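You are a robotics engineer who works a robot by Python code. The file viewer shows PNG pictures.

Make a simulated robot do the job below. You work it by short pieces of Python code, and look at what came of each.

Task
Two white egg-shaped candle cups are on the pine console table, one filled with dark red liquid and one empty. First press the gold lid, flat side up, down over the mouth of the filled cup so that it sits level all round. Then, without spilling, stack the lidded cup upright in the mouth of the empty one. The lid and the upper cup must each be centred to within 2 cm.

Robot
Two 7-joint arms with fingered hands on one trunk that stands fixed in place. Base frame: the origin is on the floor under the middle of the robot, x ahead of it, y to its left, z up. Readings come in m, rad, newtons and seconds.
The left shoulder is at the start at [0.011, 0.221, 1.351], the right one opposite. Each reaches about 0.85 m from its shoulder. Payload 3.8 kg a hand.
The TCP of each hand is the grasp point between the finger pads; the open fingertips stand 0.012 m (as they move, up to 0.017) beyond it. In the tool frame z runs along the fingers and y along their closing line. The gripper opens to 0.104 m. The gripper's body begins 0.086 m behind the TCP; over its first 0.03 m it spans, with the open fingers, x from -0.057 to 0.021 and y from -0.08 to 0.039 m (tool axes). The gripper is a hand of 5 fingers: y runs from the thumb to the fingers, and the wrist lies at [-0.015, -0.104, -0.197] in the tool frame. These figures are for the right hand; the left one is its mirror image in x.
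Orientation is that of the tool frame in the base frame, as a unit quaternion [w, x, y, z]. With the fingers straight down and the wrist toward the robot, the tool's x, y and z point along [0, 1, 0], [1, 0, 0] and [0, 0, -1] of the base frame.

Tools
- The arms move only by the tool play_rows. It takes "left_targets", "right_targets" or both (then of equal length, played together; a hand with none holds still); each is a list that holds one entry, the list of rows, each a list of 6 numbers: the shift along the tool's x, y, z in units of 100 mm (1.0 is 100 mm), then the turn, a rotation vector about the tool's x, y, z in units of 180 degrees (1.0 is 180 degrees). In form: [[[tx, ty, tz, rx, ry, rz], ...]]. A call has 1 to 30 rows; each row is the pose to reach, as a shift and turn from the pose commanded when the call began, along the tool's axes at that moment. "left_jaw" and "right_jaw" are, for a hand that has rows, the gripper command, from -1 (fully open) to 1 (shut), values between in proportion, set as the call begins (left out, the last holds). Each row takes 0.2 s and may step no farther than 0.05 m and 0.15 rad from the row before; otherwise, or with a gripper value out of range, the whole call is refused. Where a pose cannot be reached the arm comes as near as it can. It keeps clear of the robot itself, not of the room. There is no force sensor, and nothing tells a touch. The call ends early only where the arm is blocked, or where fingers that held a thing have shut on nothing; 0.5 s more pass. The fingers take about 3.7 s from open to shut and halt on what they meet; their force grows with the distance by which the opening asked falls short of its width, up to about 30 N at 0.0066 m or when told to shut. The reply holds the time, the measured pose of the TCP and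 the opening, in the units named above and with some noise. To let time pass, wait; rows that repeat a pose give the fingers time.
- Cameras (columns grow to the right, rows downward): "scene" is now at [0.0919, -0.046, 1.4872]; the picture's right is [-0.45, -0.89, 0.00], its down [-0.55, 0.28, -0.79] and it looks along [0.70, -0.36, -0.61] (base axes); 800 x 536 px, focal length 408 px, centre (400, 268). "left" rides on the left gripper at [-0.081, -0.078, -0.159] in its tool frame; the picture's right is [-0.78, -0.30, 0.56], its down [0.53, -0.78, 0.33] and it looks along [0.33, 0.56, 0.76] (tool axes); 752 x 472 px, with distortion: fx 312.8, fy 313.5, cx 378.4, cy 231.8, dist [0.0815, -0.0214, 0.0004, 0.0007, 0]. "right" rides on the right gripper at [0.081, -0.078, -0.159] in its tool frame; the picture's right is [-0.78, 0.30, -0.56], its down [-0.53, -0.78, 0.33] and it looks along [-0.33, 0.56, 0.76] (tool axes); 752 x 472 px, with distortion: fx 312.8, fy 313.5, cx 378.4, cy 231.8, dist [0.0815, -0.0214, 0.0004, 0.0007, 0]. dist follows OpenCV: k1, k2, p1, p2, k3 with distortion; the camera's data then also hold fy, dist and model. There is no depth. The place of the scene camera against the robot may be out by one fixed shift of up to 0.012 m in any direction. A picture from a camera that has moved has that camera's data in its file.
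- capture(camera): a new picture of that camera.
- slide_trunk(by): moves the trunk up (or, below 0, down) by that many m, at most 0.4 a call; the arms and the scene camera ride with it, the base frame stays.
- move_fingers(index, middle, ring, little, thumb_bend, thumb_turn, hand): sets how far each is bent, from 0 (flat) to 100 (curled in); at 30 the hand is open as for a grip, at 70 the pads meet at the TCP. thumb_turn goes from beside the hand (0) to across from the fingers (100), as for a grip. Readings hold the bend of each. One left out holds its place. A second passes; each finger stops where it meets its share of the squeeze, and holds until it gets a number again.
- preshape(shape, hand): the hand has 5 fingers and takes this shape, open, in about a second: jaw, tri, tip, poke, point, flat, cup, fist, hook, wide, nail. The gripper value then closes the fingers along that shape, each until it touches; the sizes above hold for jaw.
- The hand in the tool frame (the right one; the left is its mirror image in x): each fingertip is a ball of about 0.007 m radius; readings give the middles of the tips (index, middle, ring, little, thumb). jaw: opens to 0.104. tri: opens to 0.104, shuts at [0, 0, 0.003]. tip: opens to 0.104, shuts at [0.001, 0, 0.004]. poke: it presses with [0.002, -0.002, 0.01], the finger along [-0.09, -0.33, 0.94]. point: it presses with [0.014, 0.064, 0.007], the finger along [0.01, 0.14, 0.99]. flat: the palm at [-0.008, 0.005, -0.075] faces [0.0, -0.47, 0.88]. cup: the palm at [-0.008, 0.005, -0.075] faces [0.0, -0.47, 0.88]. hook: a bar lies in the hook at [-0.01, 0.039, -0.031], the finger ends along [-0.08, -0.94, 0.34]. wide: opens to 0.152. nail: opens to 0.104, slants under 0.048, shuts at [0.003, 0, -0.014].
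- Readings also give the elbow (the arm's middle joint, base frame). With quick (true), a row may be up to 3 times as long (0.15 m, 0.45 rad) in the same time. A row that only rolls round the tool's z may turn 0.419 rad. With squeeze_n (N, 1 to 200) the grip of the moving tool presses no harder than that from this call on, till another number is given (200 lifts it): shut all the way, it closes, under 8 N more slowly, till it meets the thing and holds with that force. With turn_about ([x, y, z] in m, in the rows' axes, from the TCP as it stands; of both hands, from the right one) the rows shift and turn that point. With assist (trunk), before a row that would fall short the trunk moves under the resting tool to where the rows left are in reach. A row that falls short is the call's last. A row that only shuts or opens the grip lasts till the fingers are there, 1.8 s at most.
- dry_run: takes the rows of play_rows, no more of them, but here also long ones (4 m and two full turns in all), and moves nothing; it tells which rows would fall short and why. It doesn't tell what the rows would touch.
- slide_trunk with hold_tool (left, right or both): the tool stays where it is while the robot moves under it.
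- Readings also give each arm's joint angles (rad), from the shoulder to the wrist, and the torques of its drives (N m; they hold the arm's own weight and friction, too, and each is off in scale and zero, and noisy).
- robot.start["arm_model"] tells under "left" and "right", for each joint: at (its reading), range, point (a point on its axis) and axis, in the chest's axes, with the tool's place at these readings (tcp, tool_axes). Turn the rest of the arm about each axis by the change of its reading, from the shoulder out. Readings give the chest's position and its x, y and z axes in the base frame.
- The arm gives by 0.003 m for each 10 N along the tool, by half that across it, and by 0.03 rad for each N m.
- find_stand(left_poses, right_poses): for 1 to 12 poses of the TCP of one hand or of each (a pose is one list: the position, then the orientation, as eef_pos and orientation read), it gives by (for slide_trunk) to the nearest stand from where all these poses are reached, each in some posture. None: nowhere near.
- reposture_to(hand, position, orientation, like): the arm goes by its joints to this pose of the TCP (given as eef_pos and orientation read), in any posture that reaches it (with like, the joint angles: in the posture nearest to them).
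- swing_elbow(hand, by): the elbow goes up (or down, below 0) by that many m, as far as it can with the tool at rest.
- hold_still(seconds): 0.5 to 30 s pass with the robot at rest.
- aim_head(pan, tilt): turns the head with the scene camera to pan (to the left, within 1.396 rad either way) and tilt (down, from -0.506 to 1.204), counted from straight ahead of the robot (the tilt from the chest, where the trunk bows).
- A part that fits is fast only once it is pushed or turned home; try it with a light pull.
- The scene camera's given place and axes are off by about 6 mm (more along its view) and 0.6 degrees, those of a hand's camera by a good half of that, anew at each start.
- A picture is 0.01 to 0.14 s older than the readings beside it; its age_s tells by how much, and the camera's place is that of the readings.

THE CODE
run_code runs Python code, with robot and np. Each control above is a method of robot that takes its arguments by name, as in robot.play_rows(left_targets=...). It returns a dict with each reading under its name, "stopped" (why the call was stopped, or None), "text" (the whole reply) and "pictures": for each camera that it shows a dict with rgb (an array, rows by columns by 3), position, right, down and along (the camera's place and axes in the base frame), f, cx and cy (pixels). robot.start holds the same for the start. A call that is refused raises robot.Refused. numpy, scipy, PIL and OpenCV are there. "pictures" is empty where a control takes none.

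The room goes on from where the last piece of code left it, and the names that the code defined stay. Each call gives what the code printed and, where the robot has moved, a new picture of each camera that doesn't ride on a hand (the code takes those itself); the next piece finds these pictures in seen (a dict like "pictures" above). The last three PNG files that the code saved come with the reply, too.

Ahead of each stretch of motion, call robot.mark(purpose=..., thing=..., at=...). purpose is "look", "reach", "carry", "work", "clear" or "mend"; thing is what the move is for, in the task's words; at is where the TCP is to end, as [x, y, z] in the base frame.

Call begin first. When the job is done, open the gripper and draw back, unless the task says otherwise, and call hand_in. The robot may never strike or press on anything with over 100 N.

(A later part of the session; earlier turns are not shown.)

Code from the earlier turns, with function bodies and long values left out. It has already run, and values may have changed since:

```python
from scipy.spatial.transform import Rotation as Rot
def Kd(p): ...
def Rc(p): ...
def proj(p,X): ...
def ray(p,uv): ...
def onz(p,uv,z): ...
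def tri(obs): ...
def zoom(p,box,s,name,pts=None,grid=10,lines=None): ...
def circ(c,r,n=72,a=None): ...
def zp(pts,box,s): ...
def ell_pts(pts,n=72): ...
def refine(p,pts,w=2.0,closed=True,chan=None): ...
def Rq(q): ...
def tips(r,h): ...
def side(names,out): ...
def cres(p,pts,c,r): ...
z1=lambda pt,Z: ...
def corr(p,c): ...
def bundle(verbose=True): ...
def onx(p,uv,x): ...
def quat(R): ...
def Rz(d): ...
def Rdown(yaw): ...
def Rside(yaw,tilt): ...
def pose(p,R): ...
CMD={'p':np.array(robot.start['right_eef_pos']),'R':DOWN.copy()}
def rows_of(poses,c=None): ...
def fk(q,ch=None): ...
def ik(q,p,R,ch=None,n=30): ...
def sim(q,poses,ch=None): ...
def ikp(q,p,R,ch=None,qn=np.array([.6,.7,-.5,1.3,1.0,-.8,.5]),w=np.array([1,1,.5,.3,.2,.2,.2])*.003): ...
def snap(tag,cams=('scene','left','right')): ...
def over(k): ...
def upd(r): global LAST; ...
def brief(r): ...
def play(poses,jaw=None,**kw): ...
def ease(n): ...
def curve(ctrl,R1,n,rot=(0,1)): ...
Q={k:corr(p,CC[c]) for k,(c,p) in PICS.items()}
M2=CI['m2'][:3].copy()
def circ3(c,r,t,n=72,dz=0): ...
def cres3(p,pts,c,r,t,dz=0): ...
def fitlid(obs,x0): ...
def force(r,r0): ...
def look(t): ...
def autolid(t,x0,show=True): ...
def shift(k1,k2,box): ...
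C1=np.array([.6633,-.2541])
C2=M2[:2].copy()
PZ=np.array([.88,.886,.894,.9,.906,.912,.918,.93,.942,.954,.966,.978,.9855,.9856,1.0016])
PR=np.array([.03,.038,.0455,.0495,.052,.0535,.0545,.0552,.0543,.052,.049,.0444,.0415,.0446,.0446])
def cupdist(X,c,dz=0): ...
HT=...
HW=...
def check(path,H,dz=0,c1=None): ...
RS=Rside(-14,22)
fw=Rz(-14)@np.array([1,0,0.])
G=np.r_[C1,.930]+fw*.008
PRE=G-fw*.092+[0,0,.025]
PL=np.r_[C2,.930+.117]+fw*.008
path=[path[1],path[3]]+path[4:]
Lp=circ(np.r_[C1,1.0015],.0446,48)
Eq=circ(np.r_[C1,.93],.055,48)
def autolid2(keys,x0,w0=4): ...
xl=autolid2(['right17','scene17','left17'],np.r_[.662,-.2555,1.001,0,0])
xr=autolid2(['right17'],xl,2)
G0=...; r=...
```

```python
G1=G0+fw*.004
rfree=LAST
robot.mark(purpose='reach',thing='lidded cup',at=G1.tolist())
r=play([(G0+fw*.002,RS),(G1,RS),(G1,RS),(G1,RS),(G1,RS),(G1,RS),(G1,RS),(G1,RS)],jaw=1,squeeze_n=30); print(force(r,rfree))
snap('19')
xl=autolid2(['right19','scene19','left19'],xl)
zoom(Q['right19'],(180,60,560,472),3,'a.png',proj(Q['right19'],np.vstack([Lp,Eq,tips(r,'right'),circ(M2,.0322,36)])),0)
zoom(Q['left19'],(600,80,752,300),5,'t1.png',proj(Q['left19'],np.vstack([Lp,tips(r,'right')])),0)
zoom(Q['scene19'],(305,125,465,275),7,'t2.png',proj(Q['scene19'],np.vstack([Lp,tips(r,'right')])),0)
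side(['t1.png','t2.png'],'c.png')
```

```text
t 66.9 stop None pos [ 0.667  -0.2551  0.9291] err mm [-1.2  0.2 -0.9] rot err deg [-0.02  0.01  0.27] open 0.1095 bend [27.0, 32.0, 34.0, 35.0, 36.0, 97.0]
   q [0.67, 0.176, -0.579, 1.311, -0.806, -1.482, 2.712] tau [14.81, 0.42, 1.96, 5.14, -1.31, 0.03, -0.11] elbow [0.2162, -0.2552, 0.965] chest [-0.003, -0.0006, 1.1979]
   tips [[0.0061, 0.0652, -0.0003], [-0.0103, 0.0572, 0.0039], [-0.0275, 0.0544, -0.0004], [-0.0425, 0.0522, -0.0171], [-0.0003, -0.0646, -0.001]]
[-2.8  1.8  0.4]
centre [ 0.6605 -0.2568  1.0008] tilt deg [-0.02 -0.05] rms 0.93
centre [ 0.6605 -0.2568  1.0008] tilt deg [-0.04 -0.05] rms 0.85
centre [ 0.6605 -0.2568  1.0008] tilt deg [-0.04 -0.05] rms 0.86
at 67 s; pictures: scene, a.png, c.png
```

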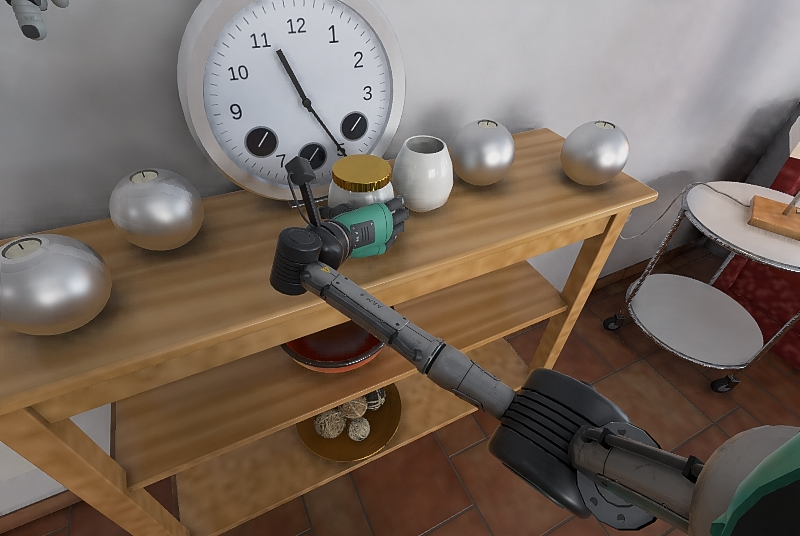

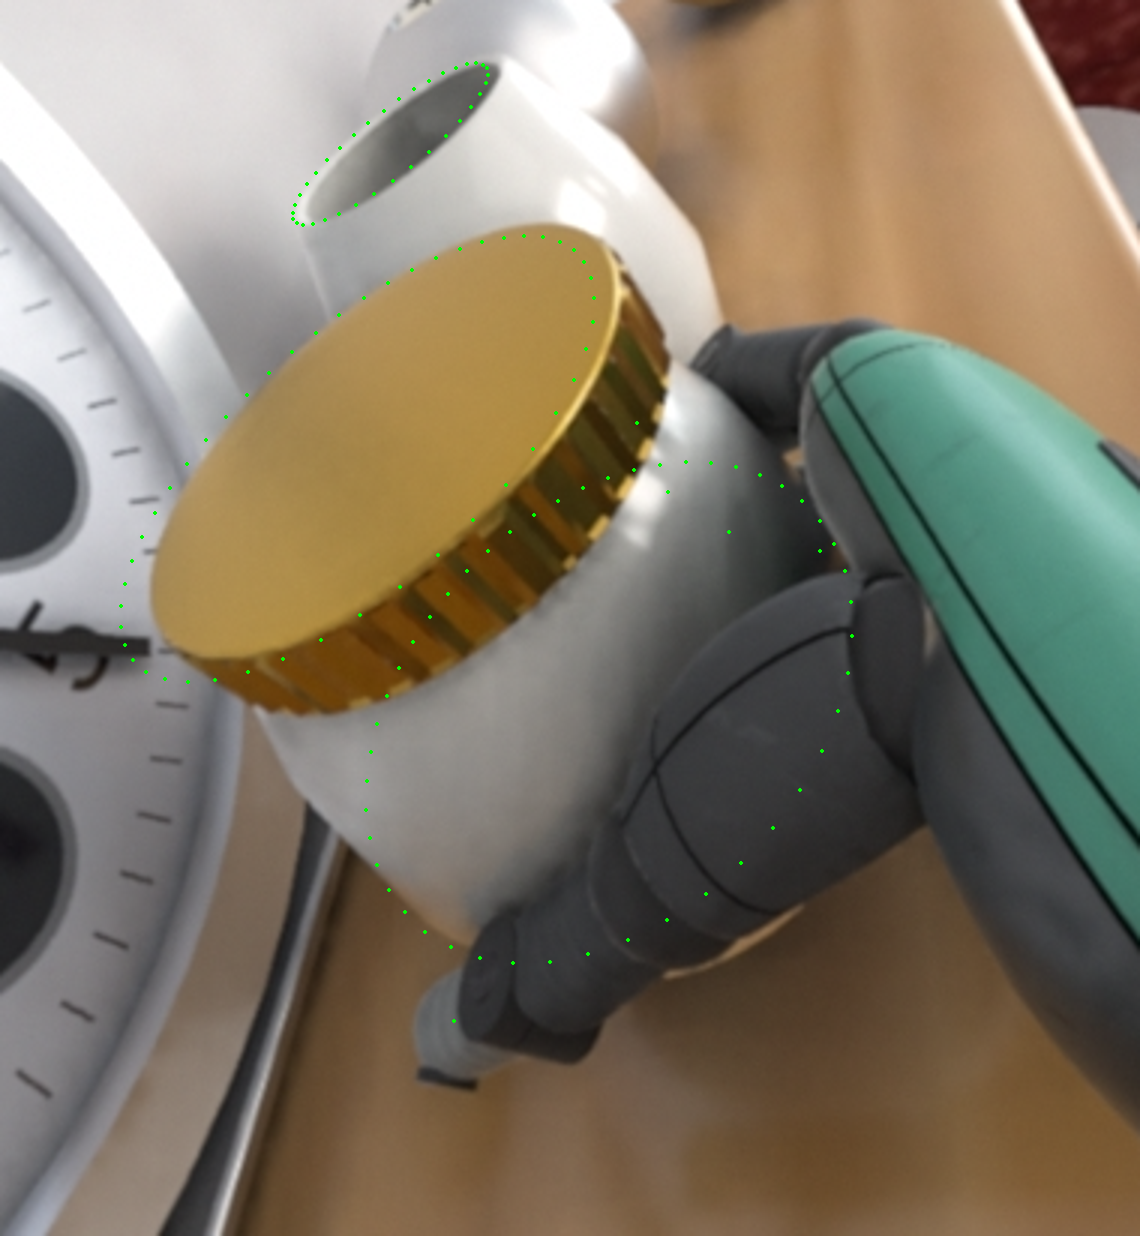

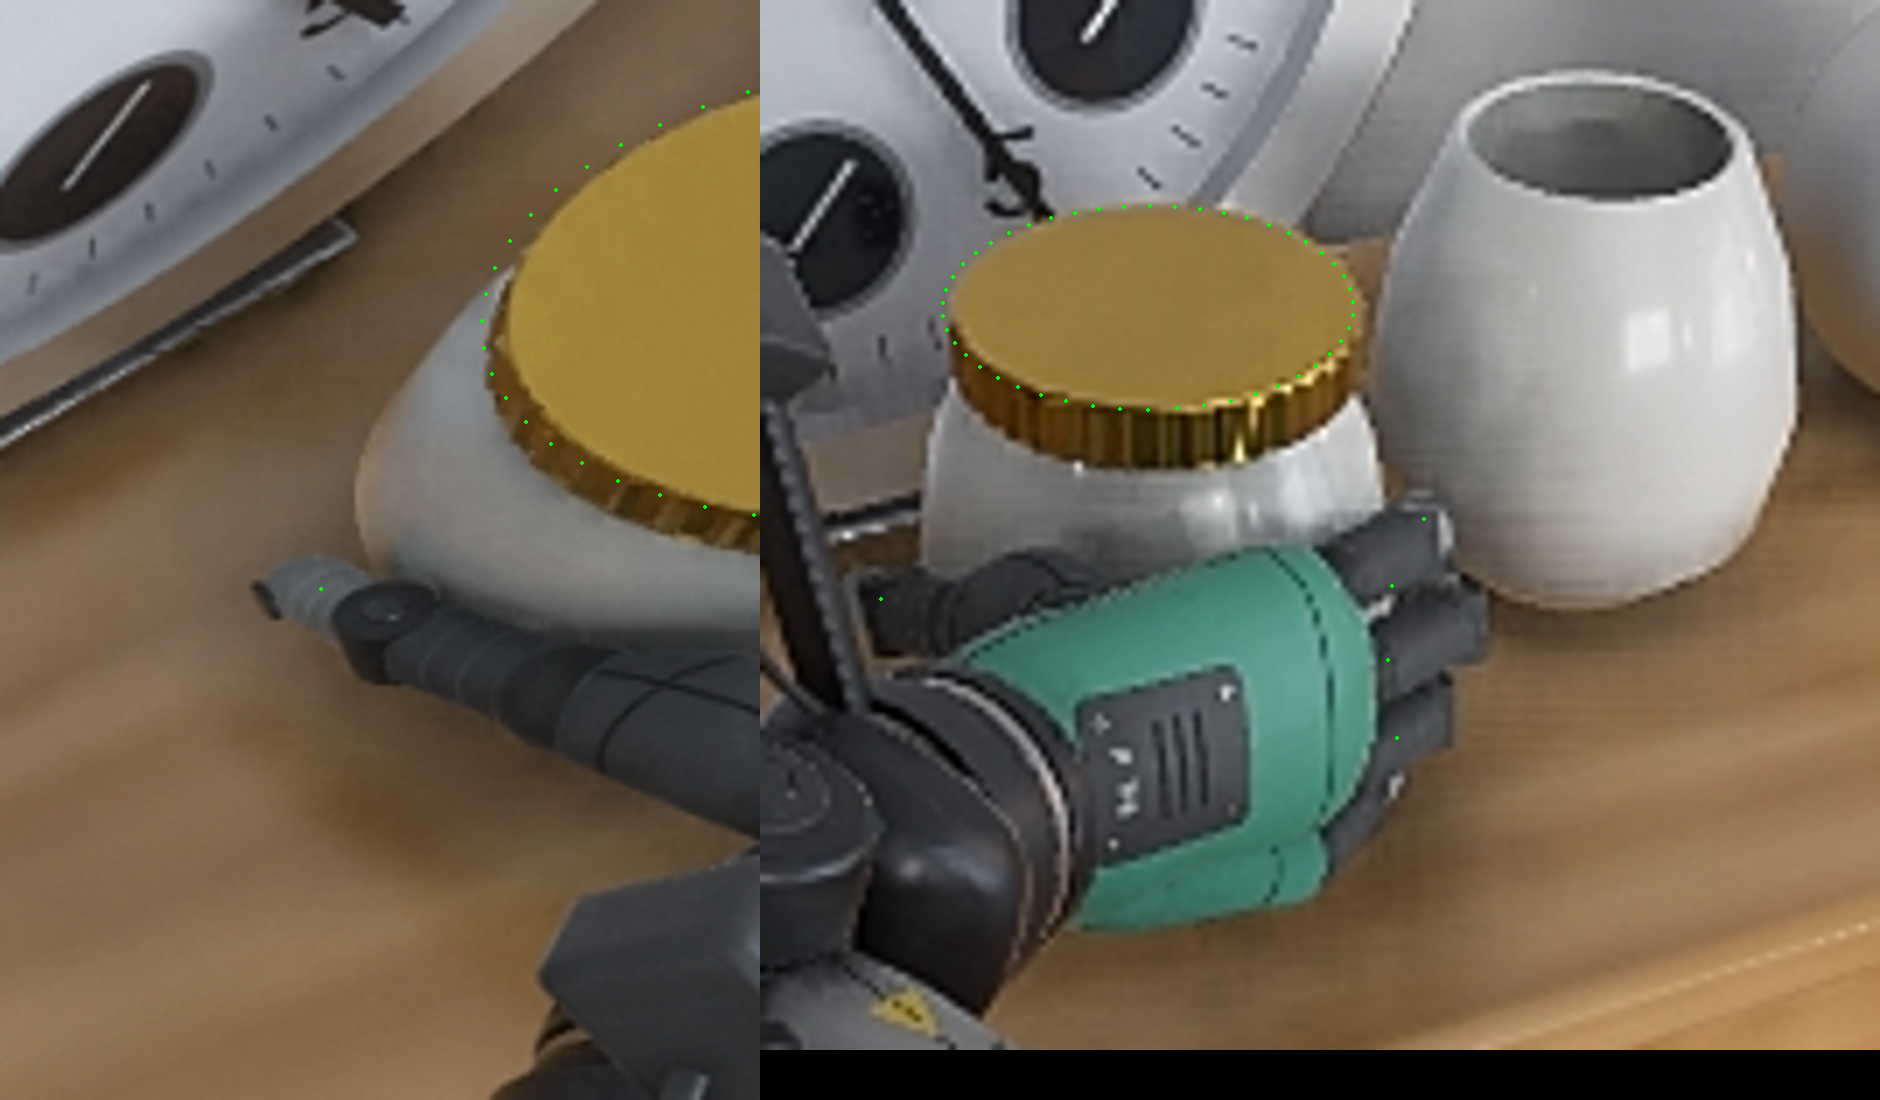

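```python
robot.mark(purpose='carry',thing='lidded cup',at=(G1+np.r_[C2-C1,.12]).tolist())
r=play([(G1+[0,0,dz],RS) for dz in [.0005,.002,.005,.009,.014,.018,.02]]); print(force(r,rfree))
snap('20')
x20=autolid2(['right20','scene20','left20'],xl+np.r_[np.array(r['right_eef_pos'])-[.667,-.2551,.9291],0,0],5)
autolid2(['right20'],x20)
zoom(Q['right20'],(180,60,560,472),3,'a.png',proj(Q['right20'],circ3(x20[:3],.0446,x20[3:])),0)
zoom(Q['left20'],(600,80,752,300),5,'t1.png',None,0)
zoom(Q['scene20'],(305,125,465,275),7,'t2.png',None,0)
side(['t1.png','t2.png'],'c.png')
```

```text
t 69.7 stop None pos [ 0.6693 -0.256   0.95  ] err mm [ 1.1 -0.7 -0. ] rot err deg [ 0.17 -0.01 -0.02] open 0.0988 bend [30.0, 30.0, 33.0, 34.0, 37.0, 98.0]
   q [0.682, 0.178, -0.565, 1.36, -0.799, -1.508, 2.66] tau [18.78, -0.24, 1.89, 8.59, -3.06, 0.7, 0.08] elbow [0.2171, -0.2571, 0.9687] chest [-0.0019, -0.0001, 1.1989]
   tips [[0.0052, 0.0623, 0.0005], [-0.0116, 0.0591, 0.0048], [-0.0287, 0.0555, -0.0001], [-0.0425, 0.0522, -0.0171], [-0.0007, -0.0556, 0.0026]]
[ 0.2 -0.1 -7.6]
centre [ 0.663  -0.2597  1.0216] tilt deg [0.38 1.55] rms 1.55
centre [ 0.6632 -0.2602  1.0213] tilt deg [0.37 1.92] rms 0.67
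centre [ 0.6633 -0.2604  1.0213] tilt deg [0.33 1.93] rms 0.7
centre [ 0.6627 -0.2603  1.0214] tilt deg [0.2  1.96] rms 0.96
centre [ 0.6628 -0.2605  1.0212] tilt deg [0.21 1.92] rms 0.47
centre [ 0.6629 -0.2605  1.0212] tilt deg [0.23 1.92] rms 0.45
at 70 s; pictures: scene, a.png, c.png
```

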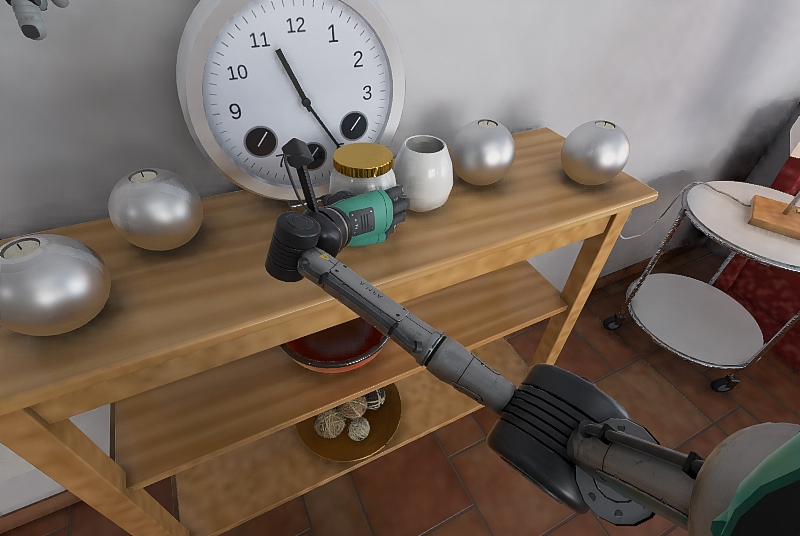

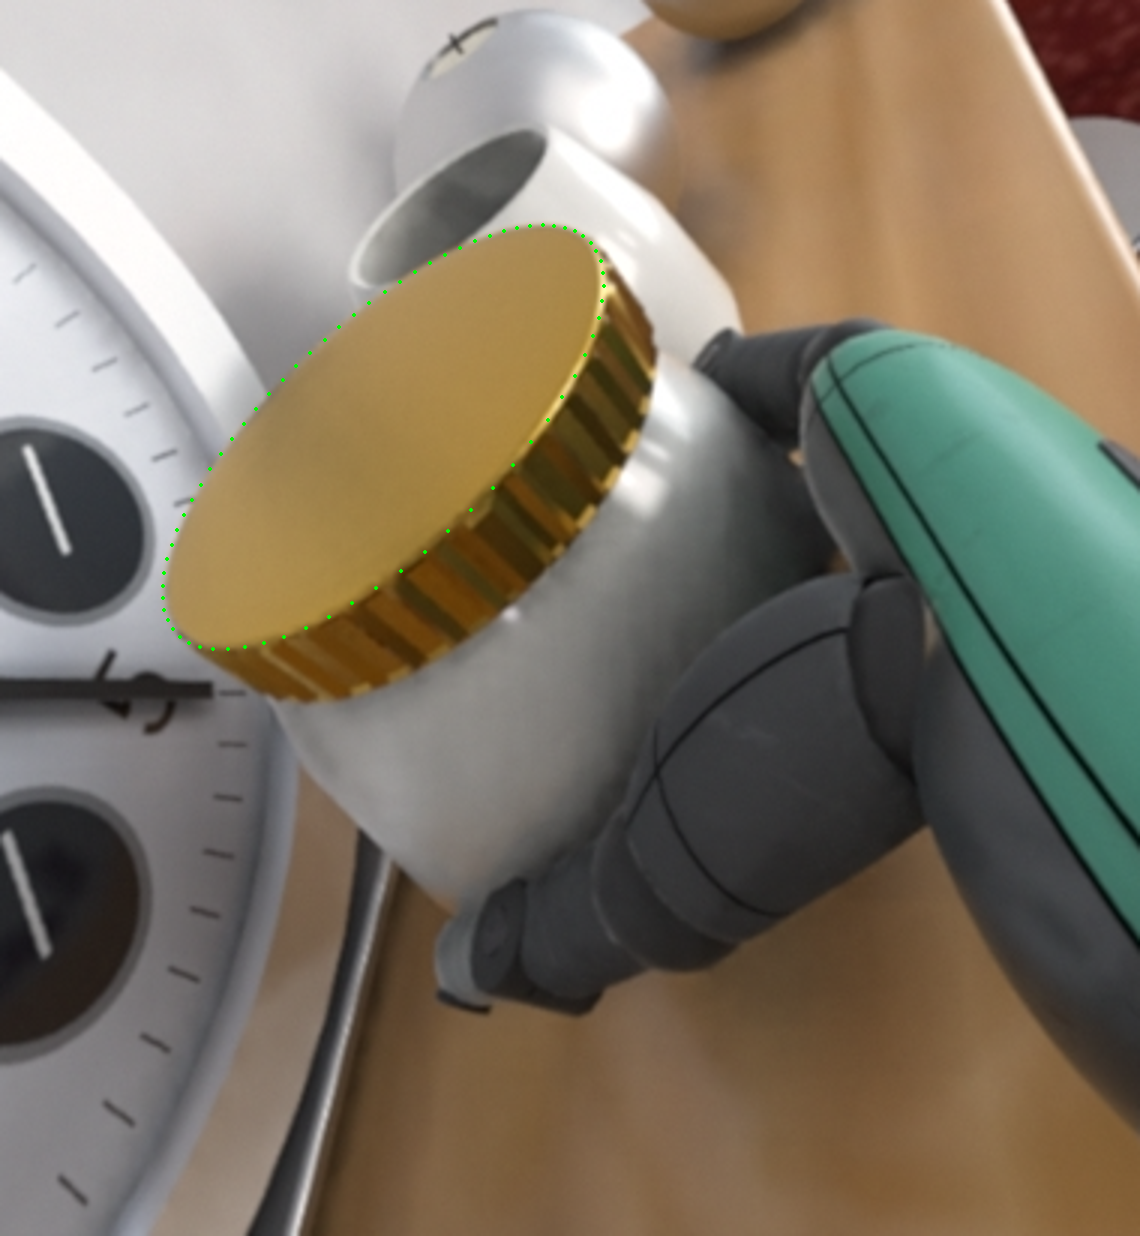

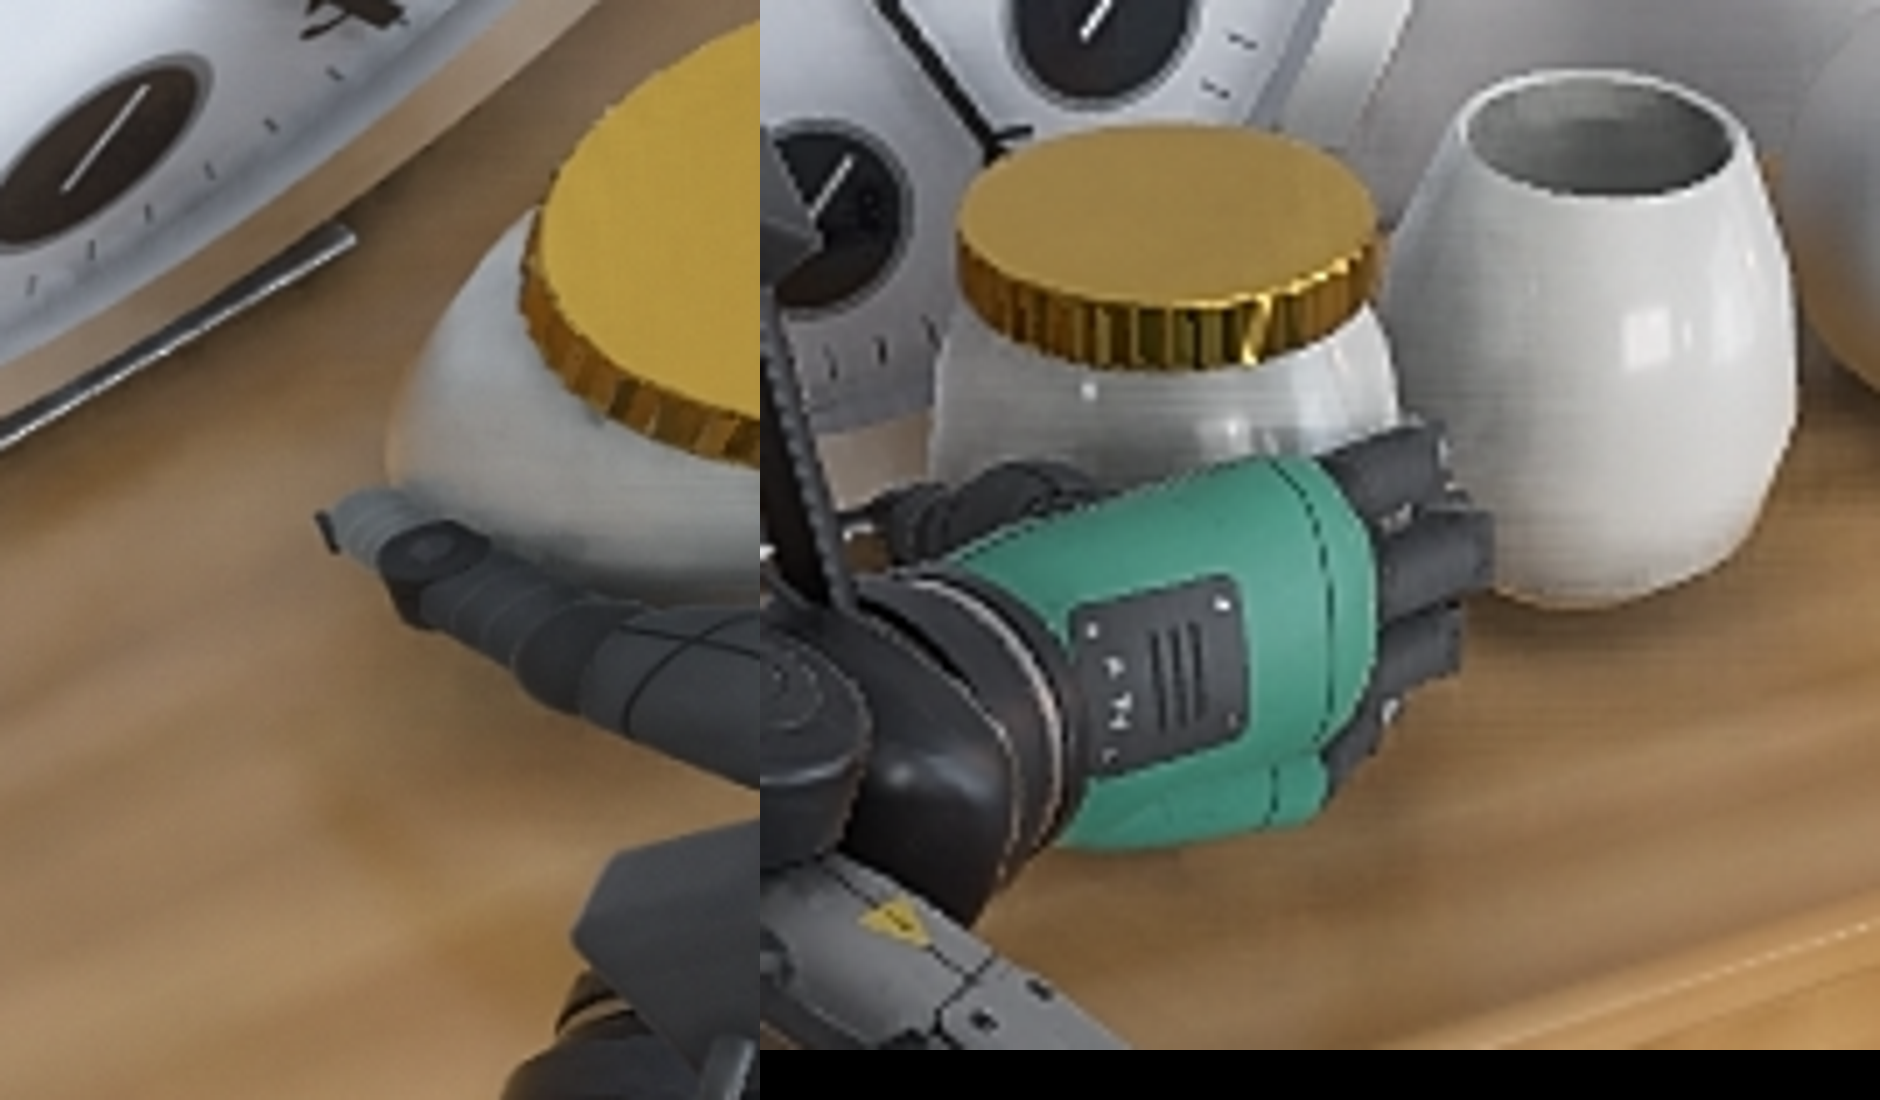

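```python
RS2=Rot.from_rotvec(np.radians([-.3,-1.9,0])).as_matrix()@RS
off=np.array([-.0054,-.0022])
H=np.r_[C2-off,1.062]
p0=CMD['p']
path=curve([[p0[0],p0[1],1.06],[p0[0],p0[1]-.005,1.095],[H[0]-.008,H[1]+.03,1.085],[H[0],H[1],1.085],H],RS2,24,rot=(0,.6))
HG=np.array(LAST['right_fingertips']+[[0,.068,-.03],[-.03,.066,-.035],[-.048,.056,-.04],[-.051,.03,-.07]])
cl=[]
for p,R in path:
    body=np.vstack([circ(np.r_[p[:2]+off,z+p[2]-.93],rr,36) for z,rr in zip(PZ,PR)])
    cl.append((cupdist(p+HG@R.T,C2).min()-.007,cupdist(body,C2).min()))
print(np.array(cl).round(3).T)
if np.min(cl)>.01:
    robot.mark(purpose='carry',thing='lidded cup',at=H.tolist())
    r=play(path)
    snap('21')
    x21=autolid2(['right21','scene21'],np.r_[C2+[-.002,-.0025],1.133,0,0],5)
    autolid2(['right21'],x21)
    def cuppts(c,dz): return np.vstack([circ(np.r_[c,z+dz],rr,40) for z,rr in [(.88,.03),(.894,.0455),(.93,.0552),(.966,.049)]])
    zoom(Q['right21'],(180,60,560,472),3,'a.png',proj(Q['right21'],np.vstack([circ3(x21[:3],.0446,x21[3:]),circ(M2,.0322,36)])),0)
    zoom(Q['scene21'],(350,35,490,220),7,'c.png',proj(Q['scene21'],np.vstack([circ3(x21[:3],.0446,x21[3:]),circ(M2,.0322,36)])),0)
```

```text
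[[0.022 0.023 0.024 0.026 0.028 0.029 0.029 0.031 0.031 0.034 0.036 0.037
  0.039 0.042 0.04  0.04  0.04  0.038 0.036 0.034 0.03  0.026 0.022 0.021]
 [0.024 0.025 0.025 0.027 0.028 0.03  0.032 0.032 0.031 0.031 0.031 0.031
  0.029 0.027 0.029 0.031 0.031 0.03  0.027 0.024 0.02  0.015 0.012 0.01 ]]
t 74.9 stop None pos [ 0.7042 -0.383   1.061 ] err mm [ 0.7  0.7 -1. ] rot err deg [0.31 0.34 0.14] open 0.1008 bend [30.0, 30.0, 33.0, 34.0, 37.0, 98.0]
   q [0.824, 0.365, -0.374, 1.403, -0.6, -1.384, 2.424] tau [20.82, 3.3, 2.98, 8.4, -2.64, 1.48, 0.06] elbow [0.2433, -0.3143, 1.0083] chest [-0.0019, -0.0004, 1.1992]
   tips [[0.0045, 0.0607, -0.0006], [-0.0114, 0.0588, 0.0052], [-0.0283, 0.0547, 0.0003], [-0.0425, 0.0522, -0.0171], [-0.0008, -0.0565, 0.0025]]
centre [ 0.6947 -0.3873  1.1326] tilt deg [ 0.56 -0.03] rms 0.89
centre [ 0.6944 -0.387   1.1328] tilt deg [ 0.65 -0.04] rms 0.82
centre [ 0.6944 -0.387   1.1328] tilt deg [ 0.66 -0.05] rms 0.81
centre [ 0.6957 -0.3888  1.1315] tilt deg [-0.09 -0.27] rms 0.89
centre [ 0.6958 -0.3891  1.1315] tilt deg [ 0.06 -0.34] rms 0.46
centre [ 0.6958 -0.3892  1.1315] tilt deg [ 0.14 -0.35] rms 0.44
at 75 s; pictures: scene, a.png, c.png
```

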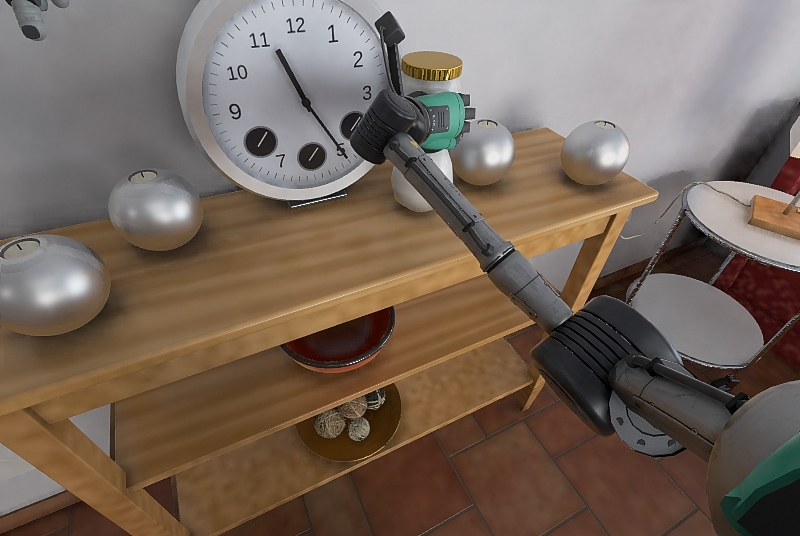

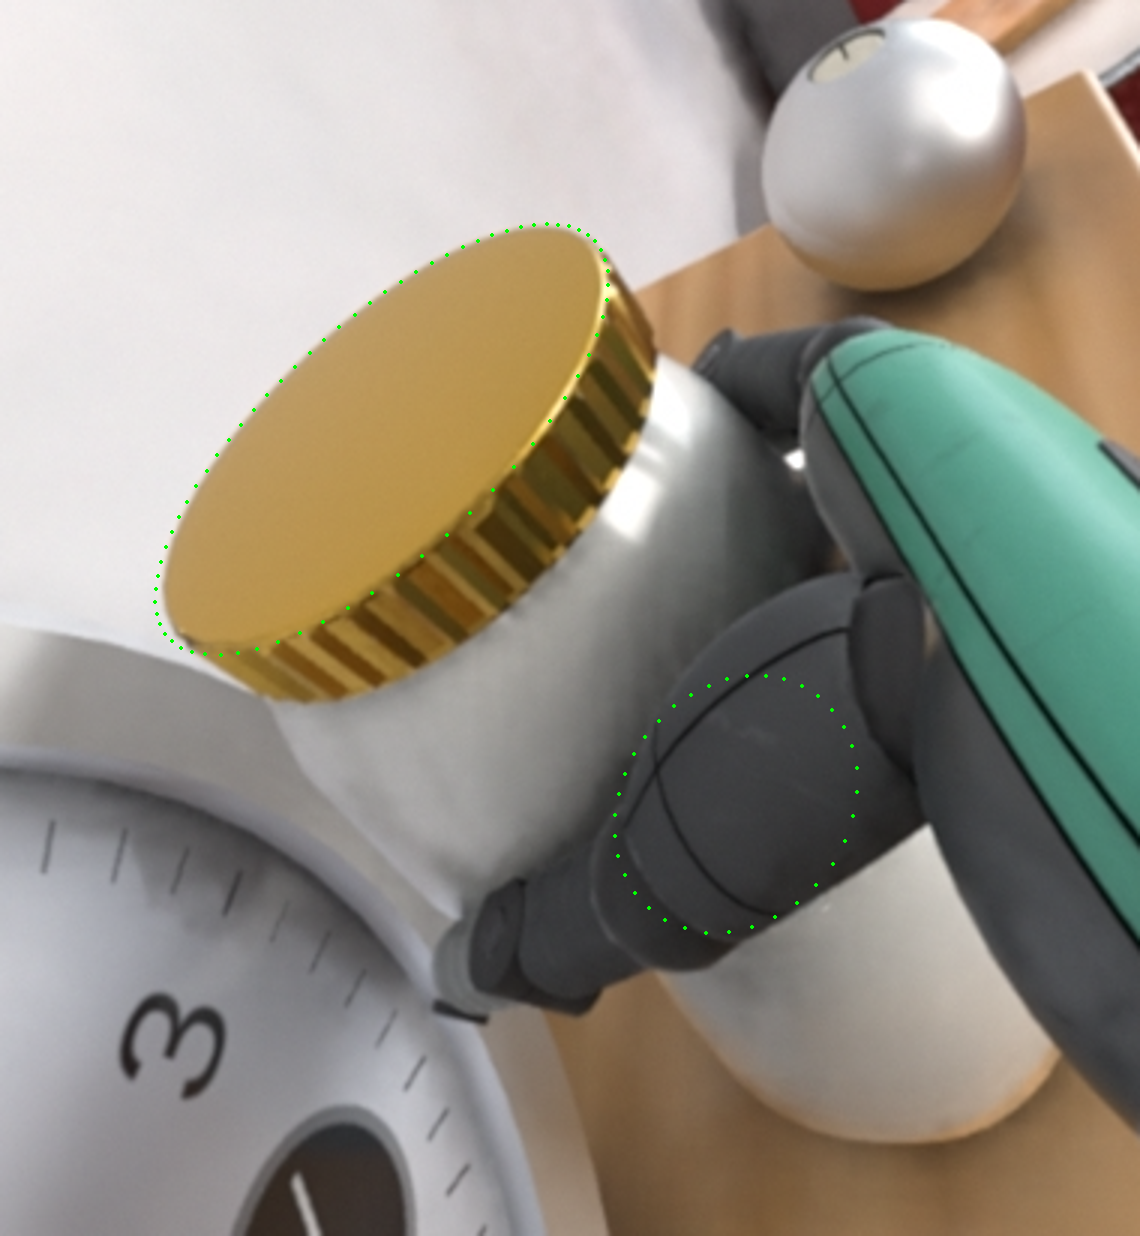

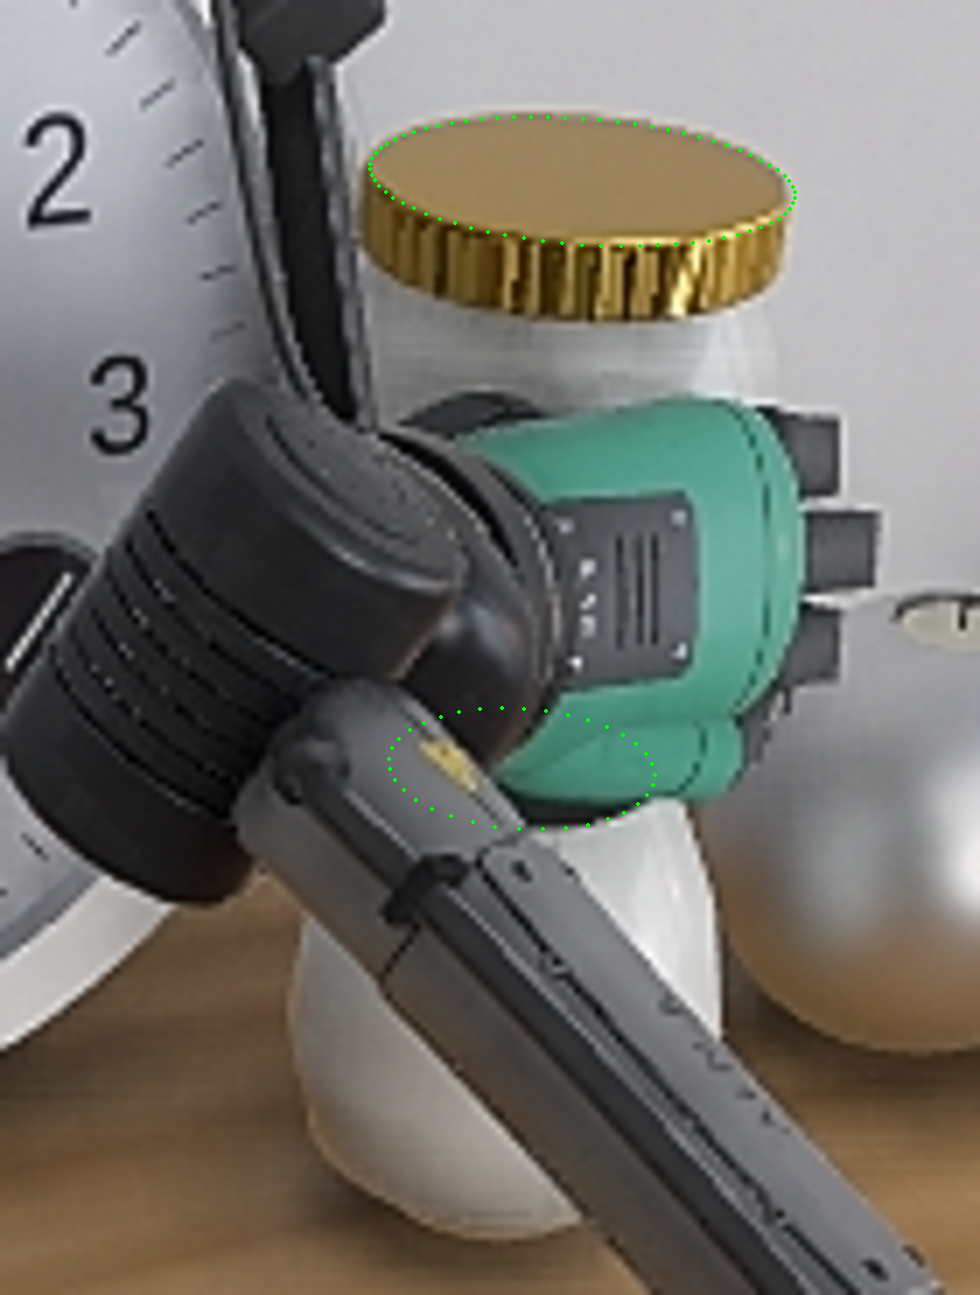

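```python
rload=LAST
xy=H[:2]+[.0004,-.0004]
robot.mark(purpose='carry',thing='lidded cup',at=[xy[0],xy[1],1.045])
z=1.047
r=play(curve([np.r_[xy,z]],RS2,7)); F=force(r,rload); print(F)
while F[2]<4.5 and z>1.037 and not r['stopped']:
    z-=.003
    r=play([(np.r_[xy,z+.0015],RS2),(np.r_[xy,z],RS2)]); F=force(r,rload); print(F)
snap('22')
x22=autolid2(['right22','scene22'],np.r_[C2+[-.002,-.0025],r['right_eef_pos'][2]+.071,0,0],5)
autolid2(['right22'],x22)
zoom(Q['right22'],(180,60,560,472),3,'a.png',proj(Q['right22'],np.vstack([circ3(x22[:3],.0446,x22[3:]),circ(M2,.0322,36)])),0)
zoom(Q['scene22'],(350,35,490,220),7,'c.png',proj(Q['scene22'],np.vstack([circ3(x22[:3],.0446,x22[3:]),circ(M2,.0322,36)])),0)
```

```text
t 76.5 stop None pos [ 0.7026 -0.3842  1.0462] err mm [-1.3 -0.1 -0.8] rot err deg [0.11 0.01 0.18] open 0.0983 bend [31.0, 30.0, 33.0, 34.0, 38.0, 98.0]
   q [0.803, 0.361, -0.375, 1.393, -0.614, -1.365, 2.452] tau [18.78, 4.0, 2.35, 7.9, -2.16, 1.21, 0.04] elbow [0.2363, -0.3153, 1.0029] chest [-0.0023, -0.0002, 1.1992]
   tips [[0.0045, 0.0607, -0.0006], [-0.0114, 0.0588, 0.0052], [-0.0273, 0.0543, 0.001], [-0.0425, 0.0522, -0.0171], [0.0006, -0.0556, 0.0023]]
[2.8 0.  2.1]
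t 77.3 stop None pos [ 0.7029 -0.3836  1.0455] err mm [-1.   0.5  1.5] rot err deg [0.2  0.   0.24] open 0.1017 bend [30.0, 30.0, 33.0, 34.0, 38.0, 97.0]
   q [0.799, 0.361, -0.374, 1.391, -0.616, -1.363, 2.454] tau [17.08, 2.79, 2.25, 5.81, -1.35, 0.91, -0.09] elbow [0.2362, -0.3145, 1.0042] chest [-0.0029, 0.0005, 1.1989]
   tips [[0.0046, 0.0619, -0.0003], [-0.0127, 0.0591, 0.0044], [-0.0273, 0.0543, 0.001], [-0.0425, 0.0522, -0.0171], [0.0008, -0.0576, 0.0024]]
[-1.8  0.7  6.1]
centre [ 0.6924 -0.3865  1.118 ] tilt deg [ 0.75 -0.03] rms 1.35
centre [ 0.6919 -0.386   1.1183] tilt deg [ 0.99 -0.12] rms 1.03
centre [ 0.6914 -0.3856  1.1185] tilt deg [ 1.11 -0.21] rms 1.0
centre [ 0.6926 -0.3877  1.1171] tilt deg [ 0.48 -0.18] rms 1.1
centre [ 0.6931 -0.3888  1.1166] tilt deg [ 0.29 -0.41] rms 0.49
centre [ 0.6934 -0.3894  1.1163] tilt deg [ 0.16 -0.57] rms 0.5
at 77 s; pictures: scene, a.png, c.png
```

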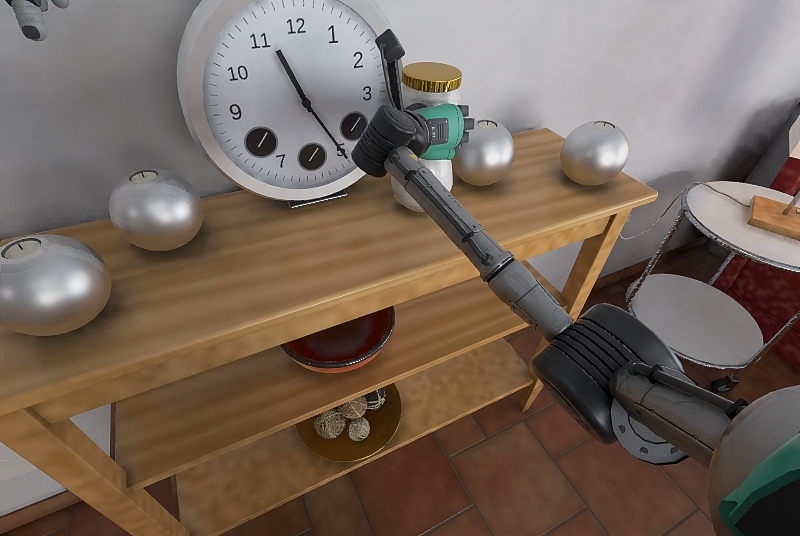

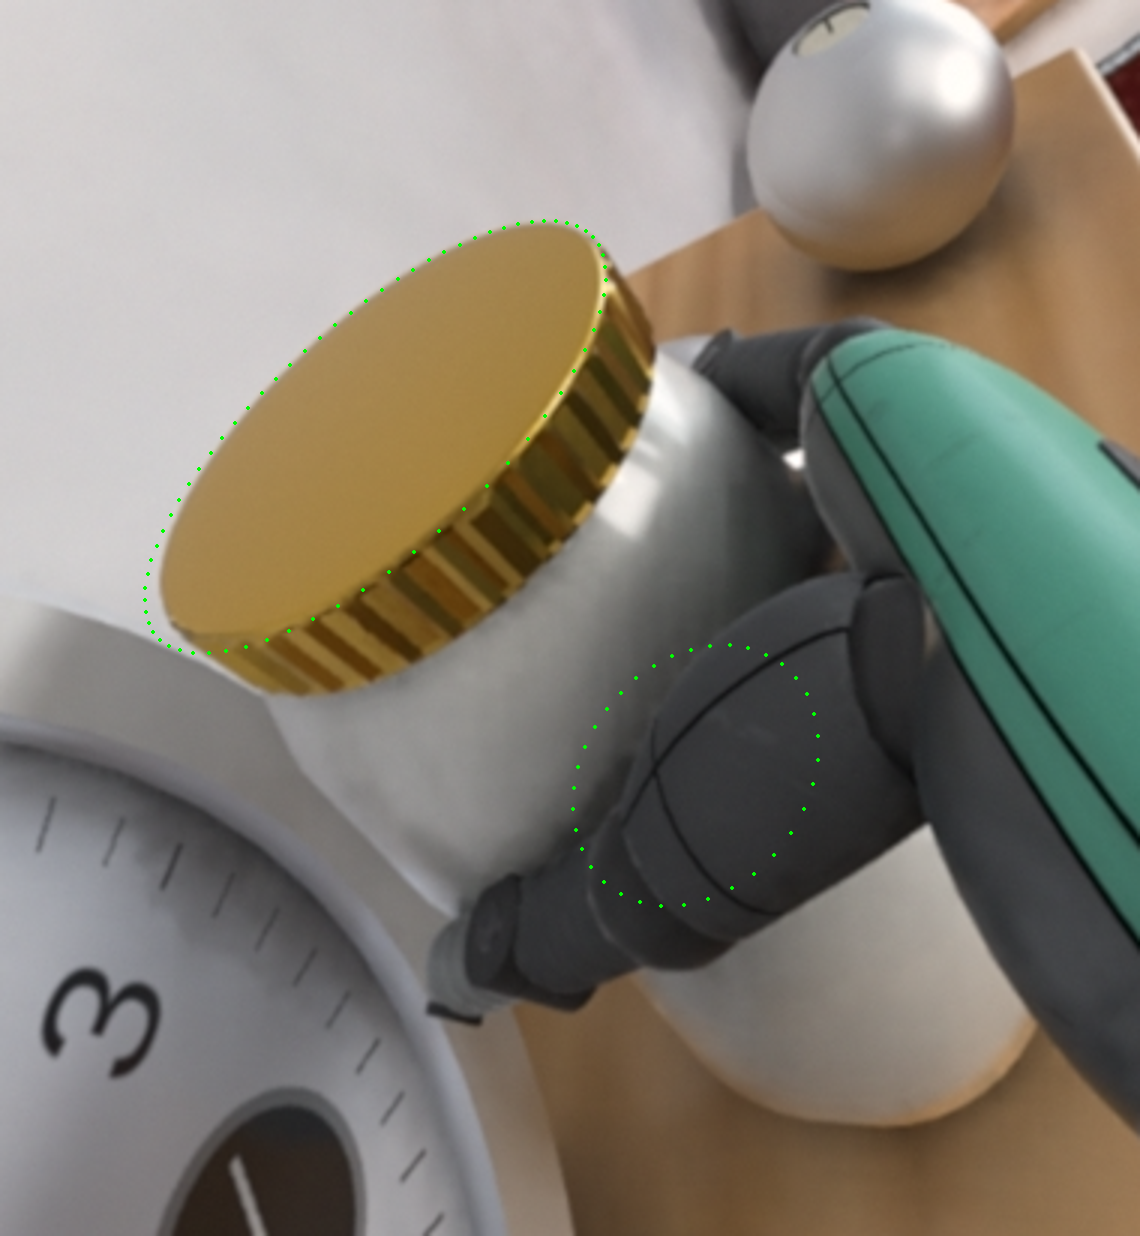

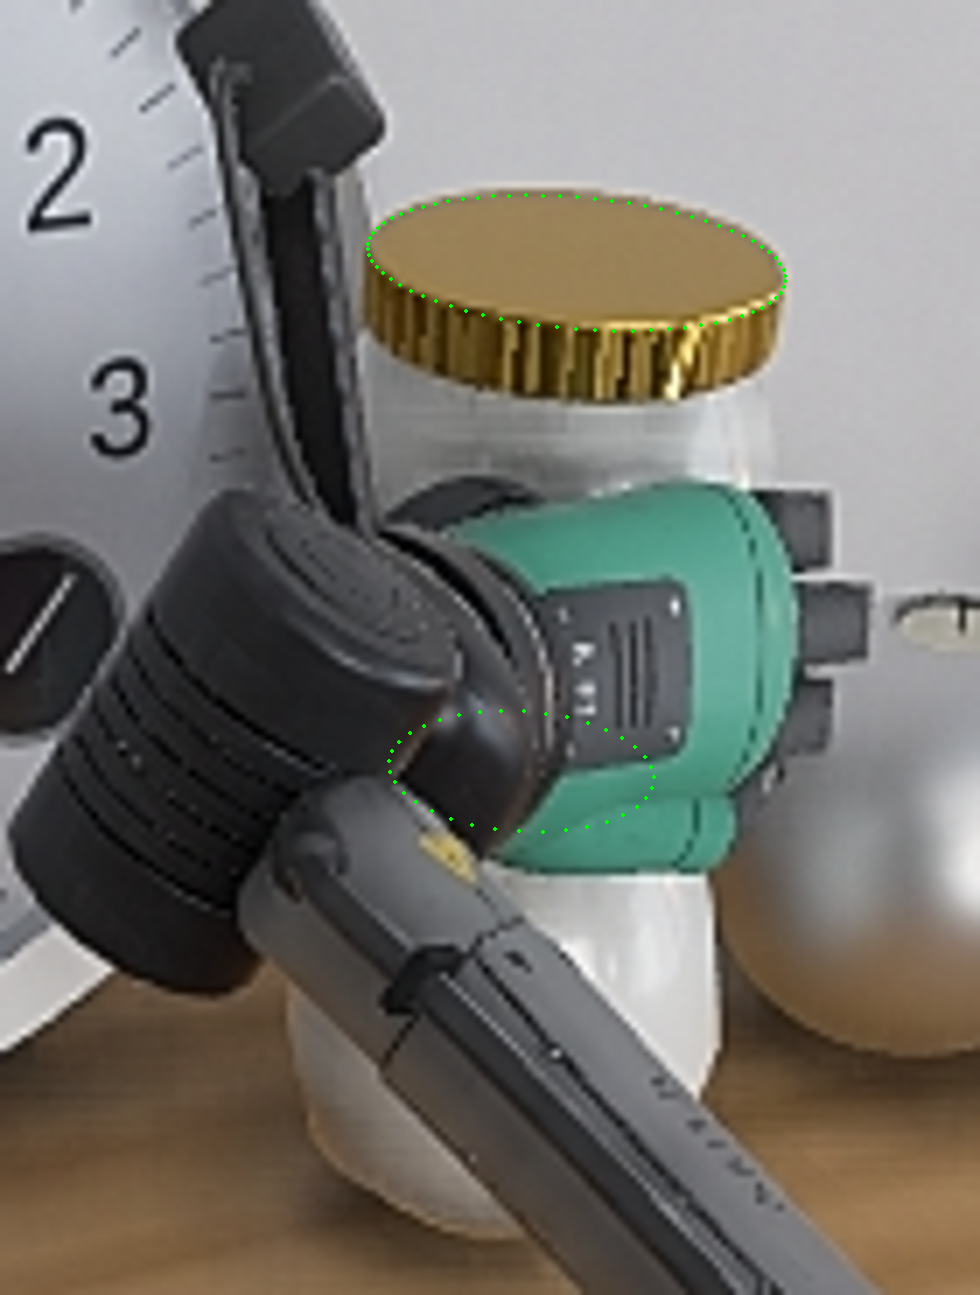

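```python
pz=np.r_[xy,z-.001]
robot.mark(purpose='clear',thing='lidded cup',at=pz.tolist())
r=play([(pz,RS2)]*7,jaw=-1); print(force(r,rload))
snap('23')
x23=autolid2(['right23'],np.r_[.6935,-.389,1.1165,0,0],5)
zoom(Q['right23'],(180,60,560,472),3,'a.png',proj(Q['right23'],np.vstack([circ3(x23[:3],.0446,x23[3:]),tips(r,'right')])),0)
zoom(Q['scene23'],(350,35,490,220),7,'c.png',None,0)
print(cupdist(tips(r,'right'),C2,.1152)-.007)
```

```text
t 80.7 stop None pos [ 0.7033 -0.3839  1.0423] err mm [-0.6  0.2 -0.7] rot err deg [0.21 0.1  0.24] open 0.1515 bend [14.0, 16.0, 13.0, 0.0, 0.0, 100.0]
   q [0.801, 0.36, -0.375, 1.379, -0.618, -1.356, 2.459] tau [15.84, 2.38, 1.79, 5.31, -1.13, 0.54, -0.17] elbow [0.2363, -0.3121, 1.0046] chest [-0.0028, 0.0005, 1.1989]
   tips [[0.0058, 0.082, -0.0149], [-0.0117, 0.0832, -0.013], [-0.0285, 0.0833, -0.0167], [-0.0454, 0.077, -0.037], [-0.0001, -0.0841, -0.0167]]
[-0.1 -0.1  7.6]
centre [ 0.6931 -0.3884  1.1153] tilt deg [-0.07 -0.9 ] rms 0.47
centre [ 0.6931 -0.3884  1.1152] tilt deg [-0.2  -0.99] rms 0.41
centre [ 0.693  -0.3885  1.1151] tilt deg [-0.21 -1.21] rms 0.44
[0.01748759 0.01914759 0.02288952 0.0289421  0.02592815]
at 81 s; pictures: scene, a.png, c.png
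```

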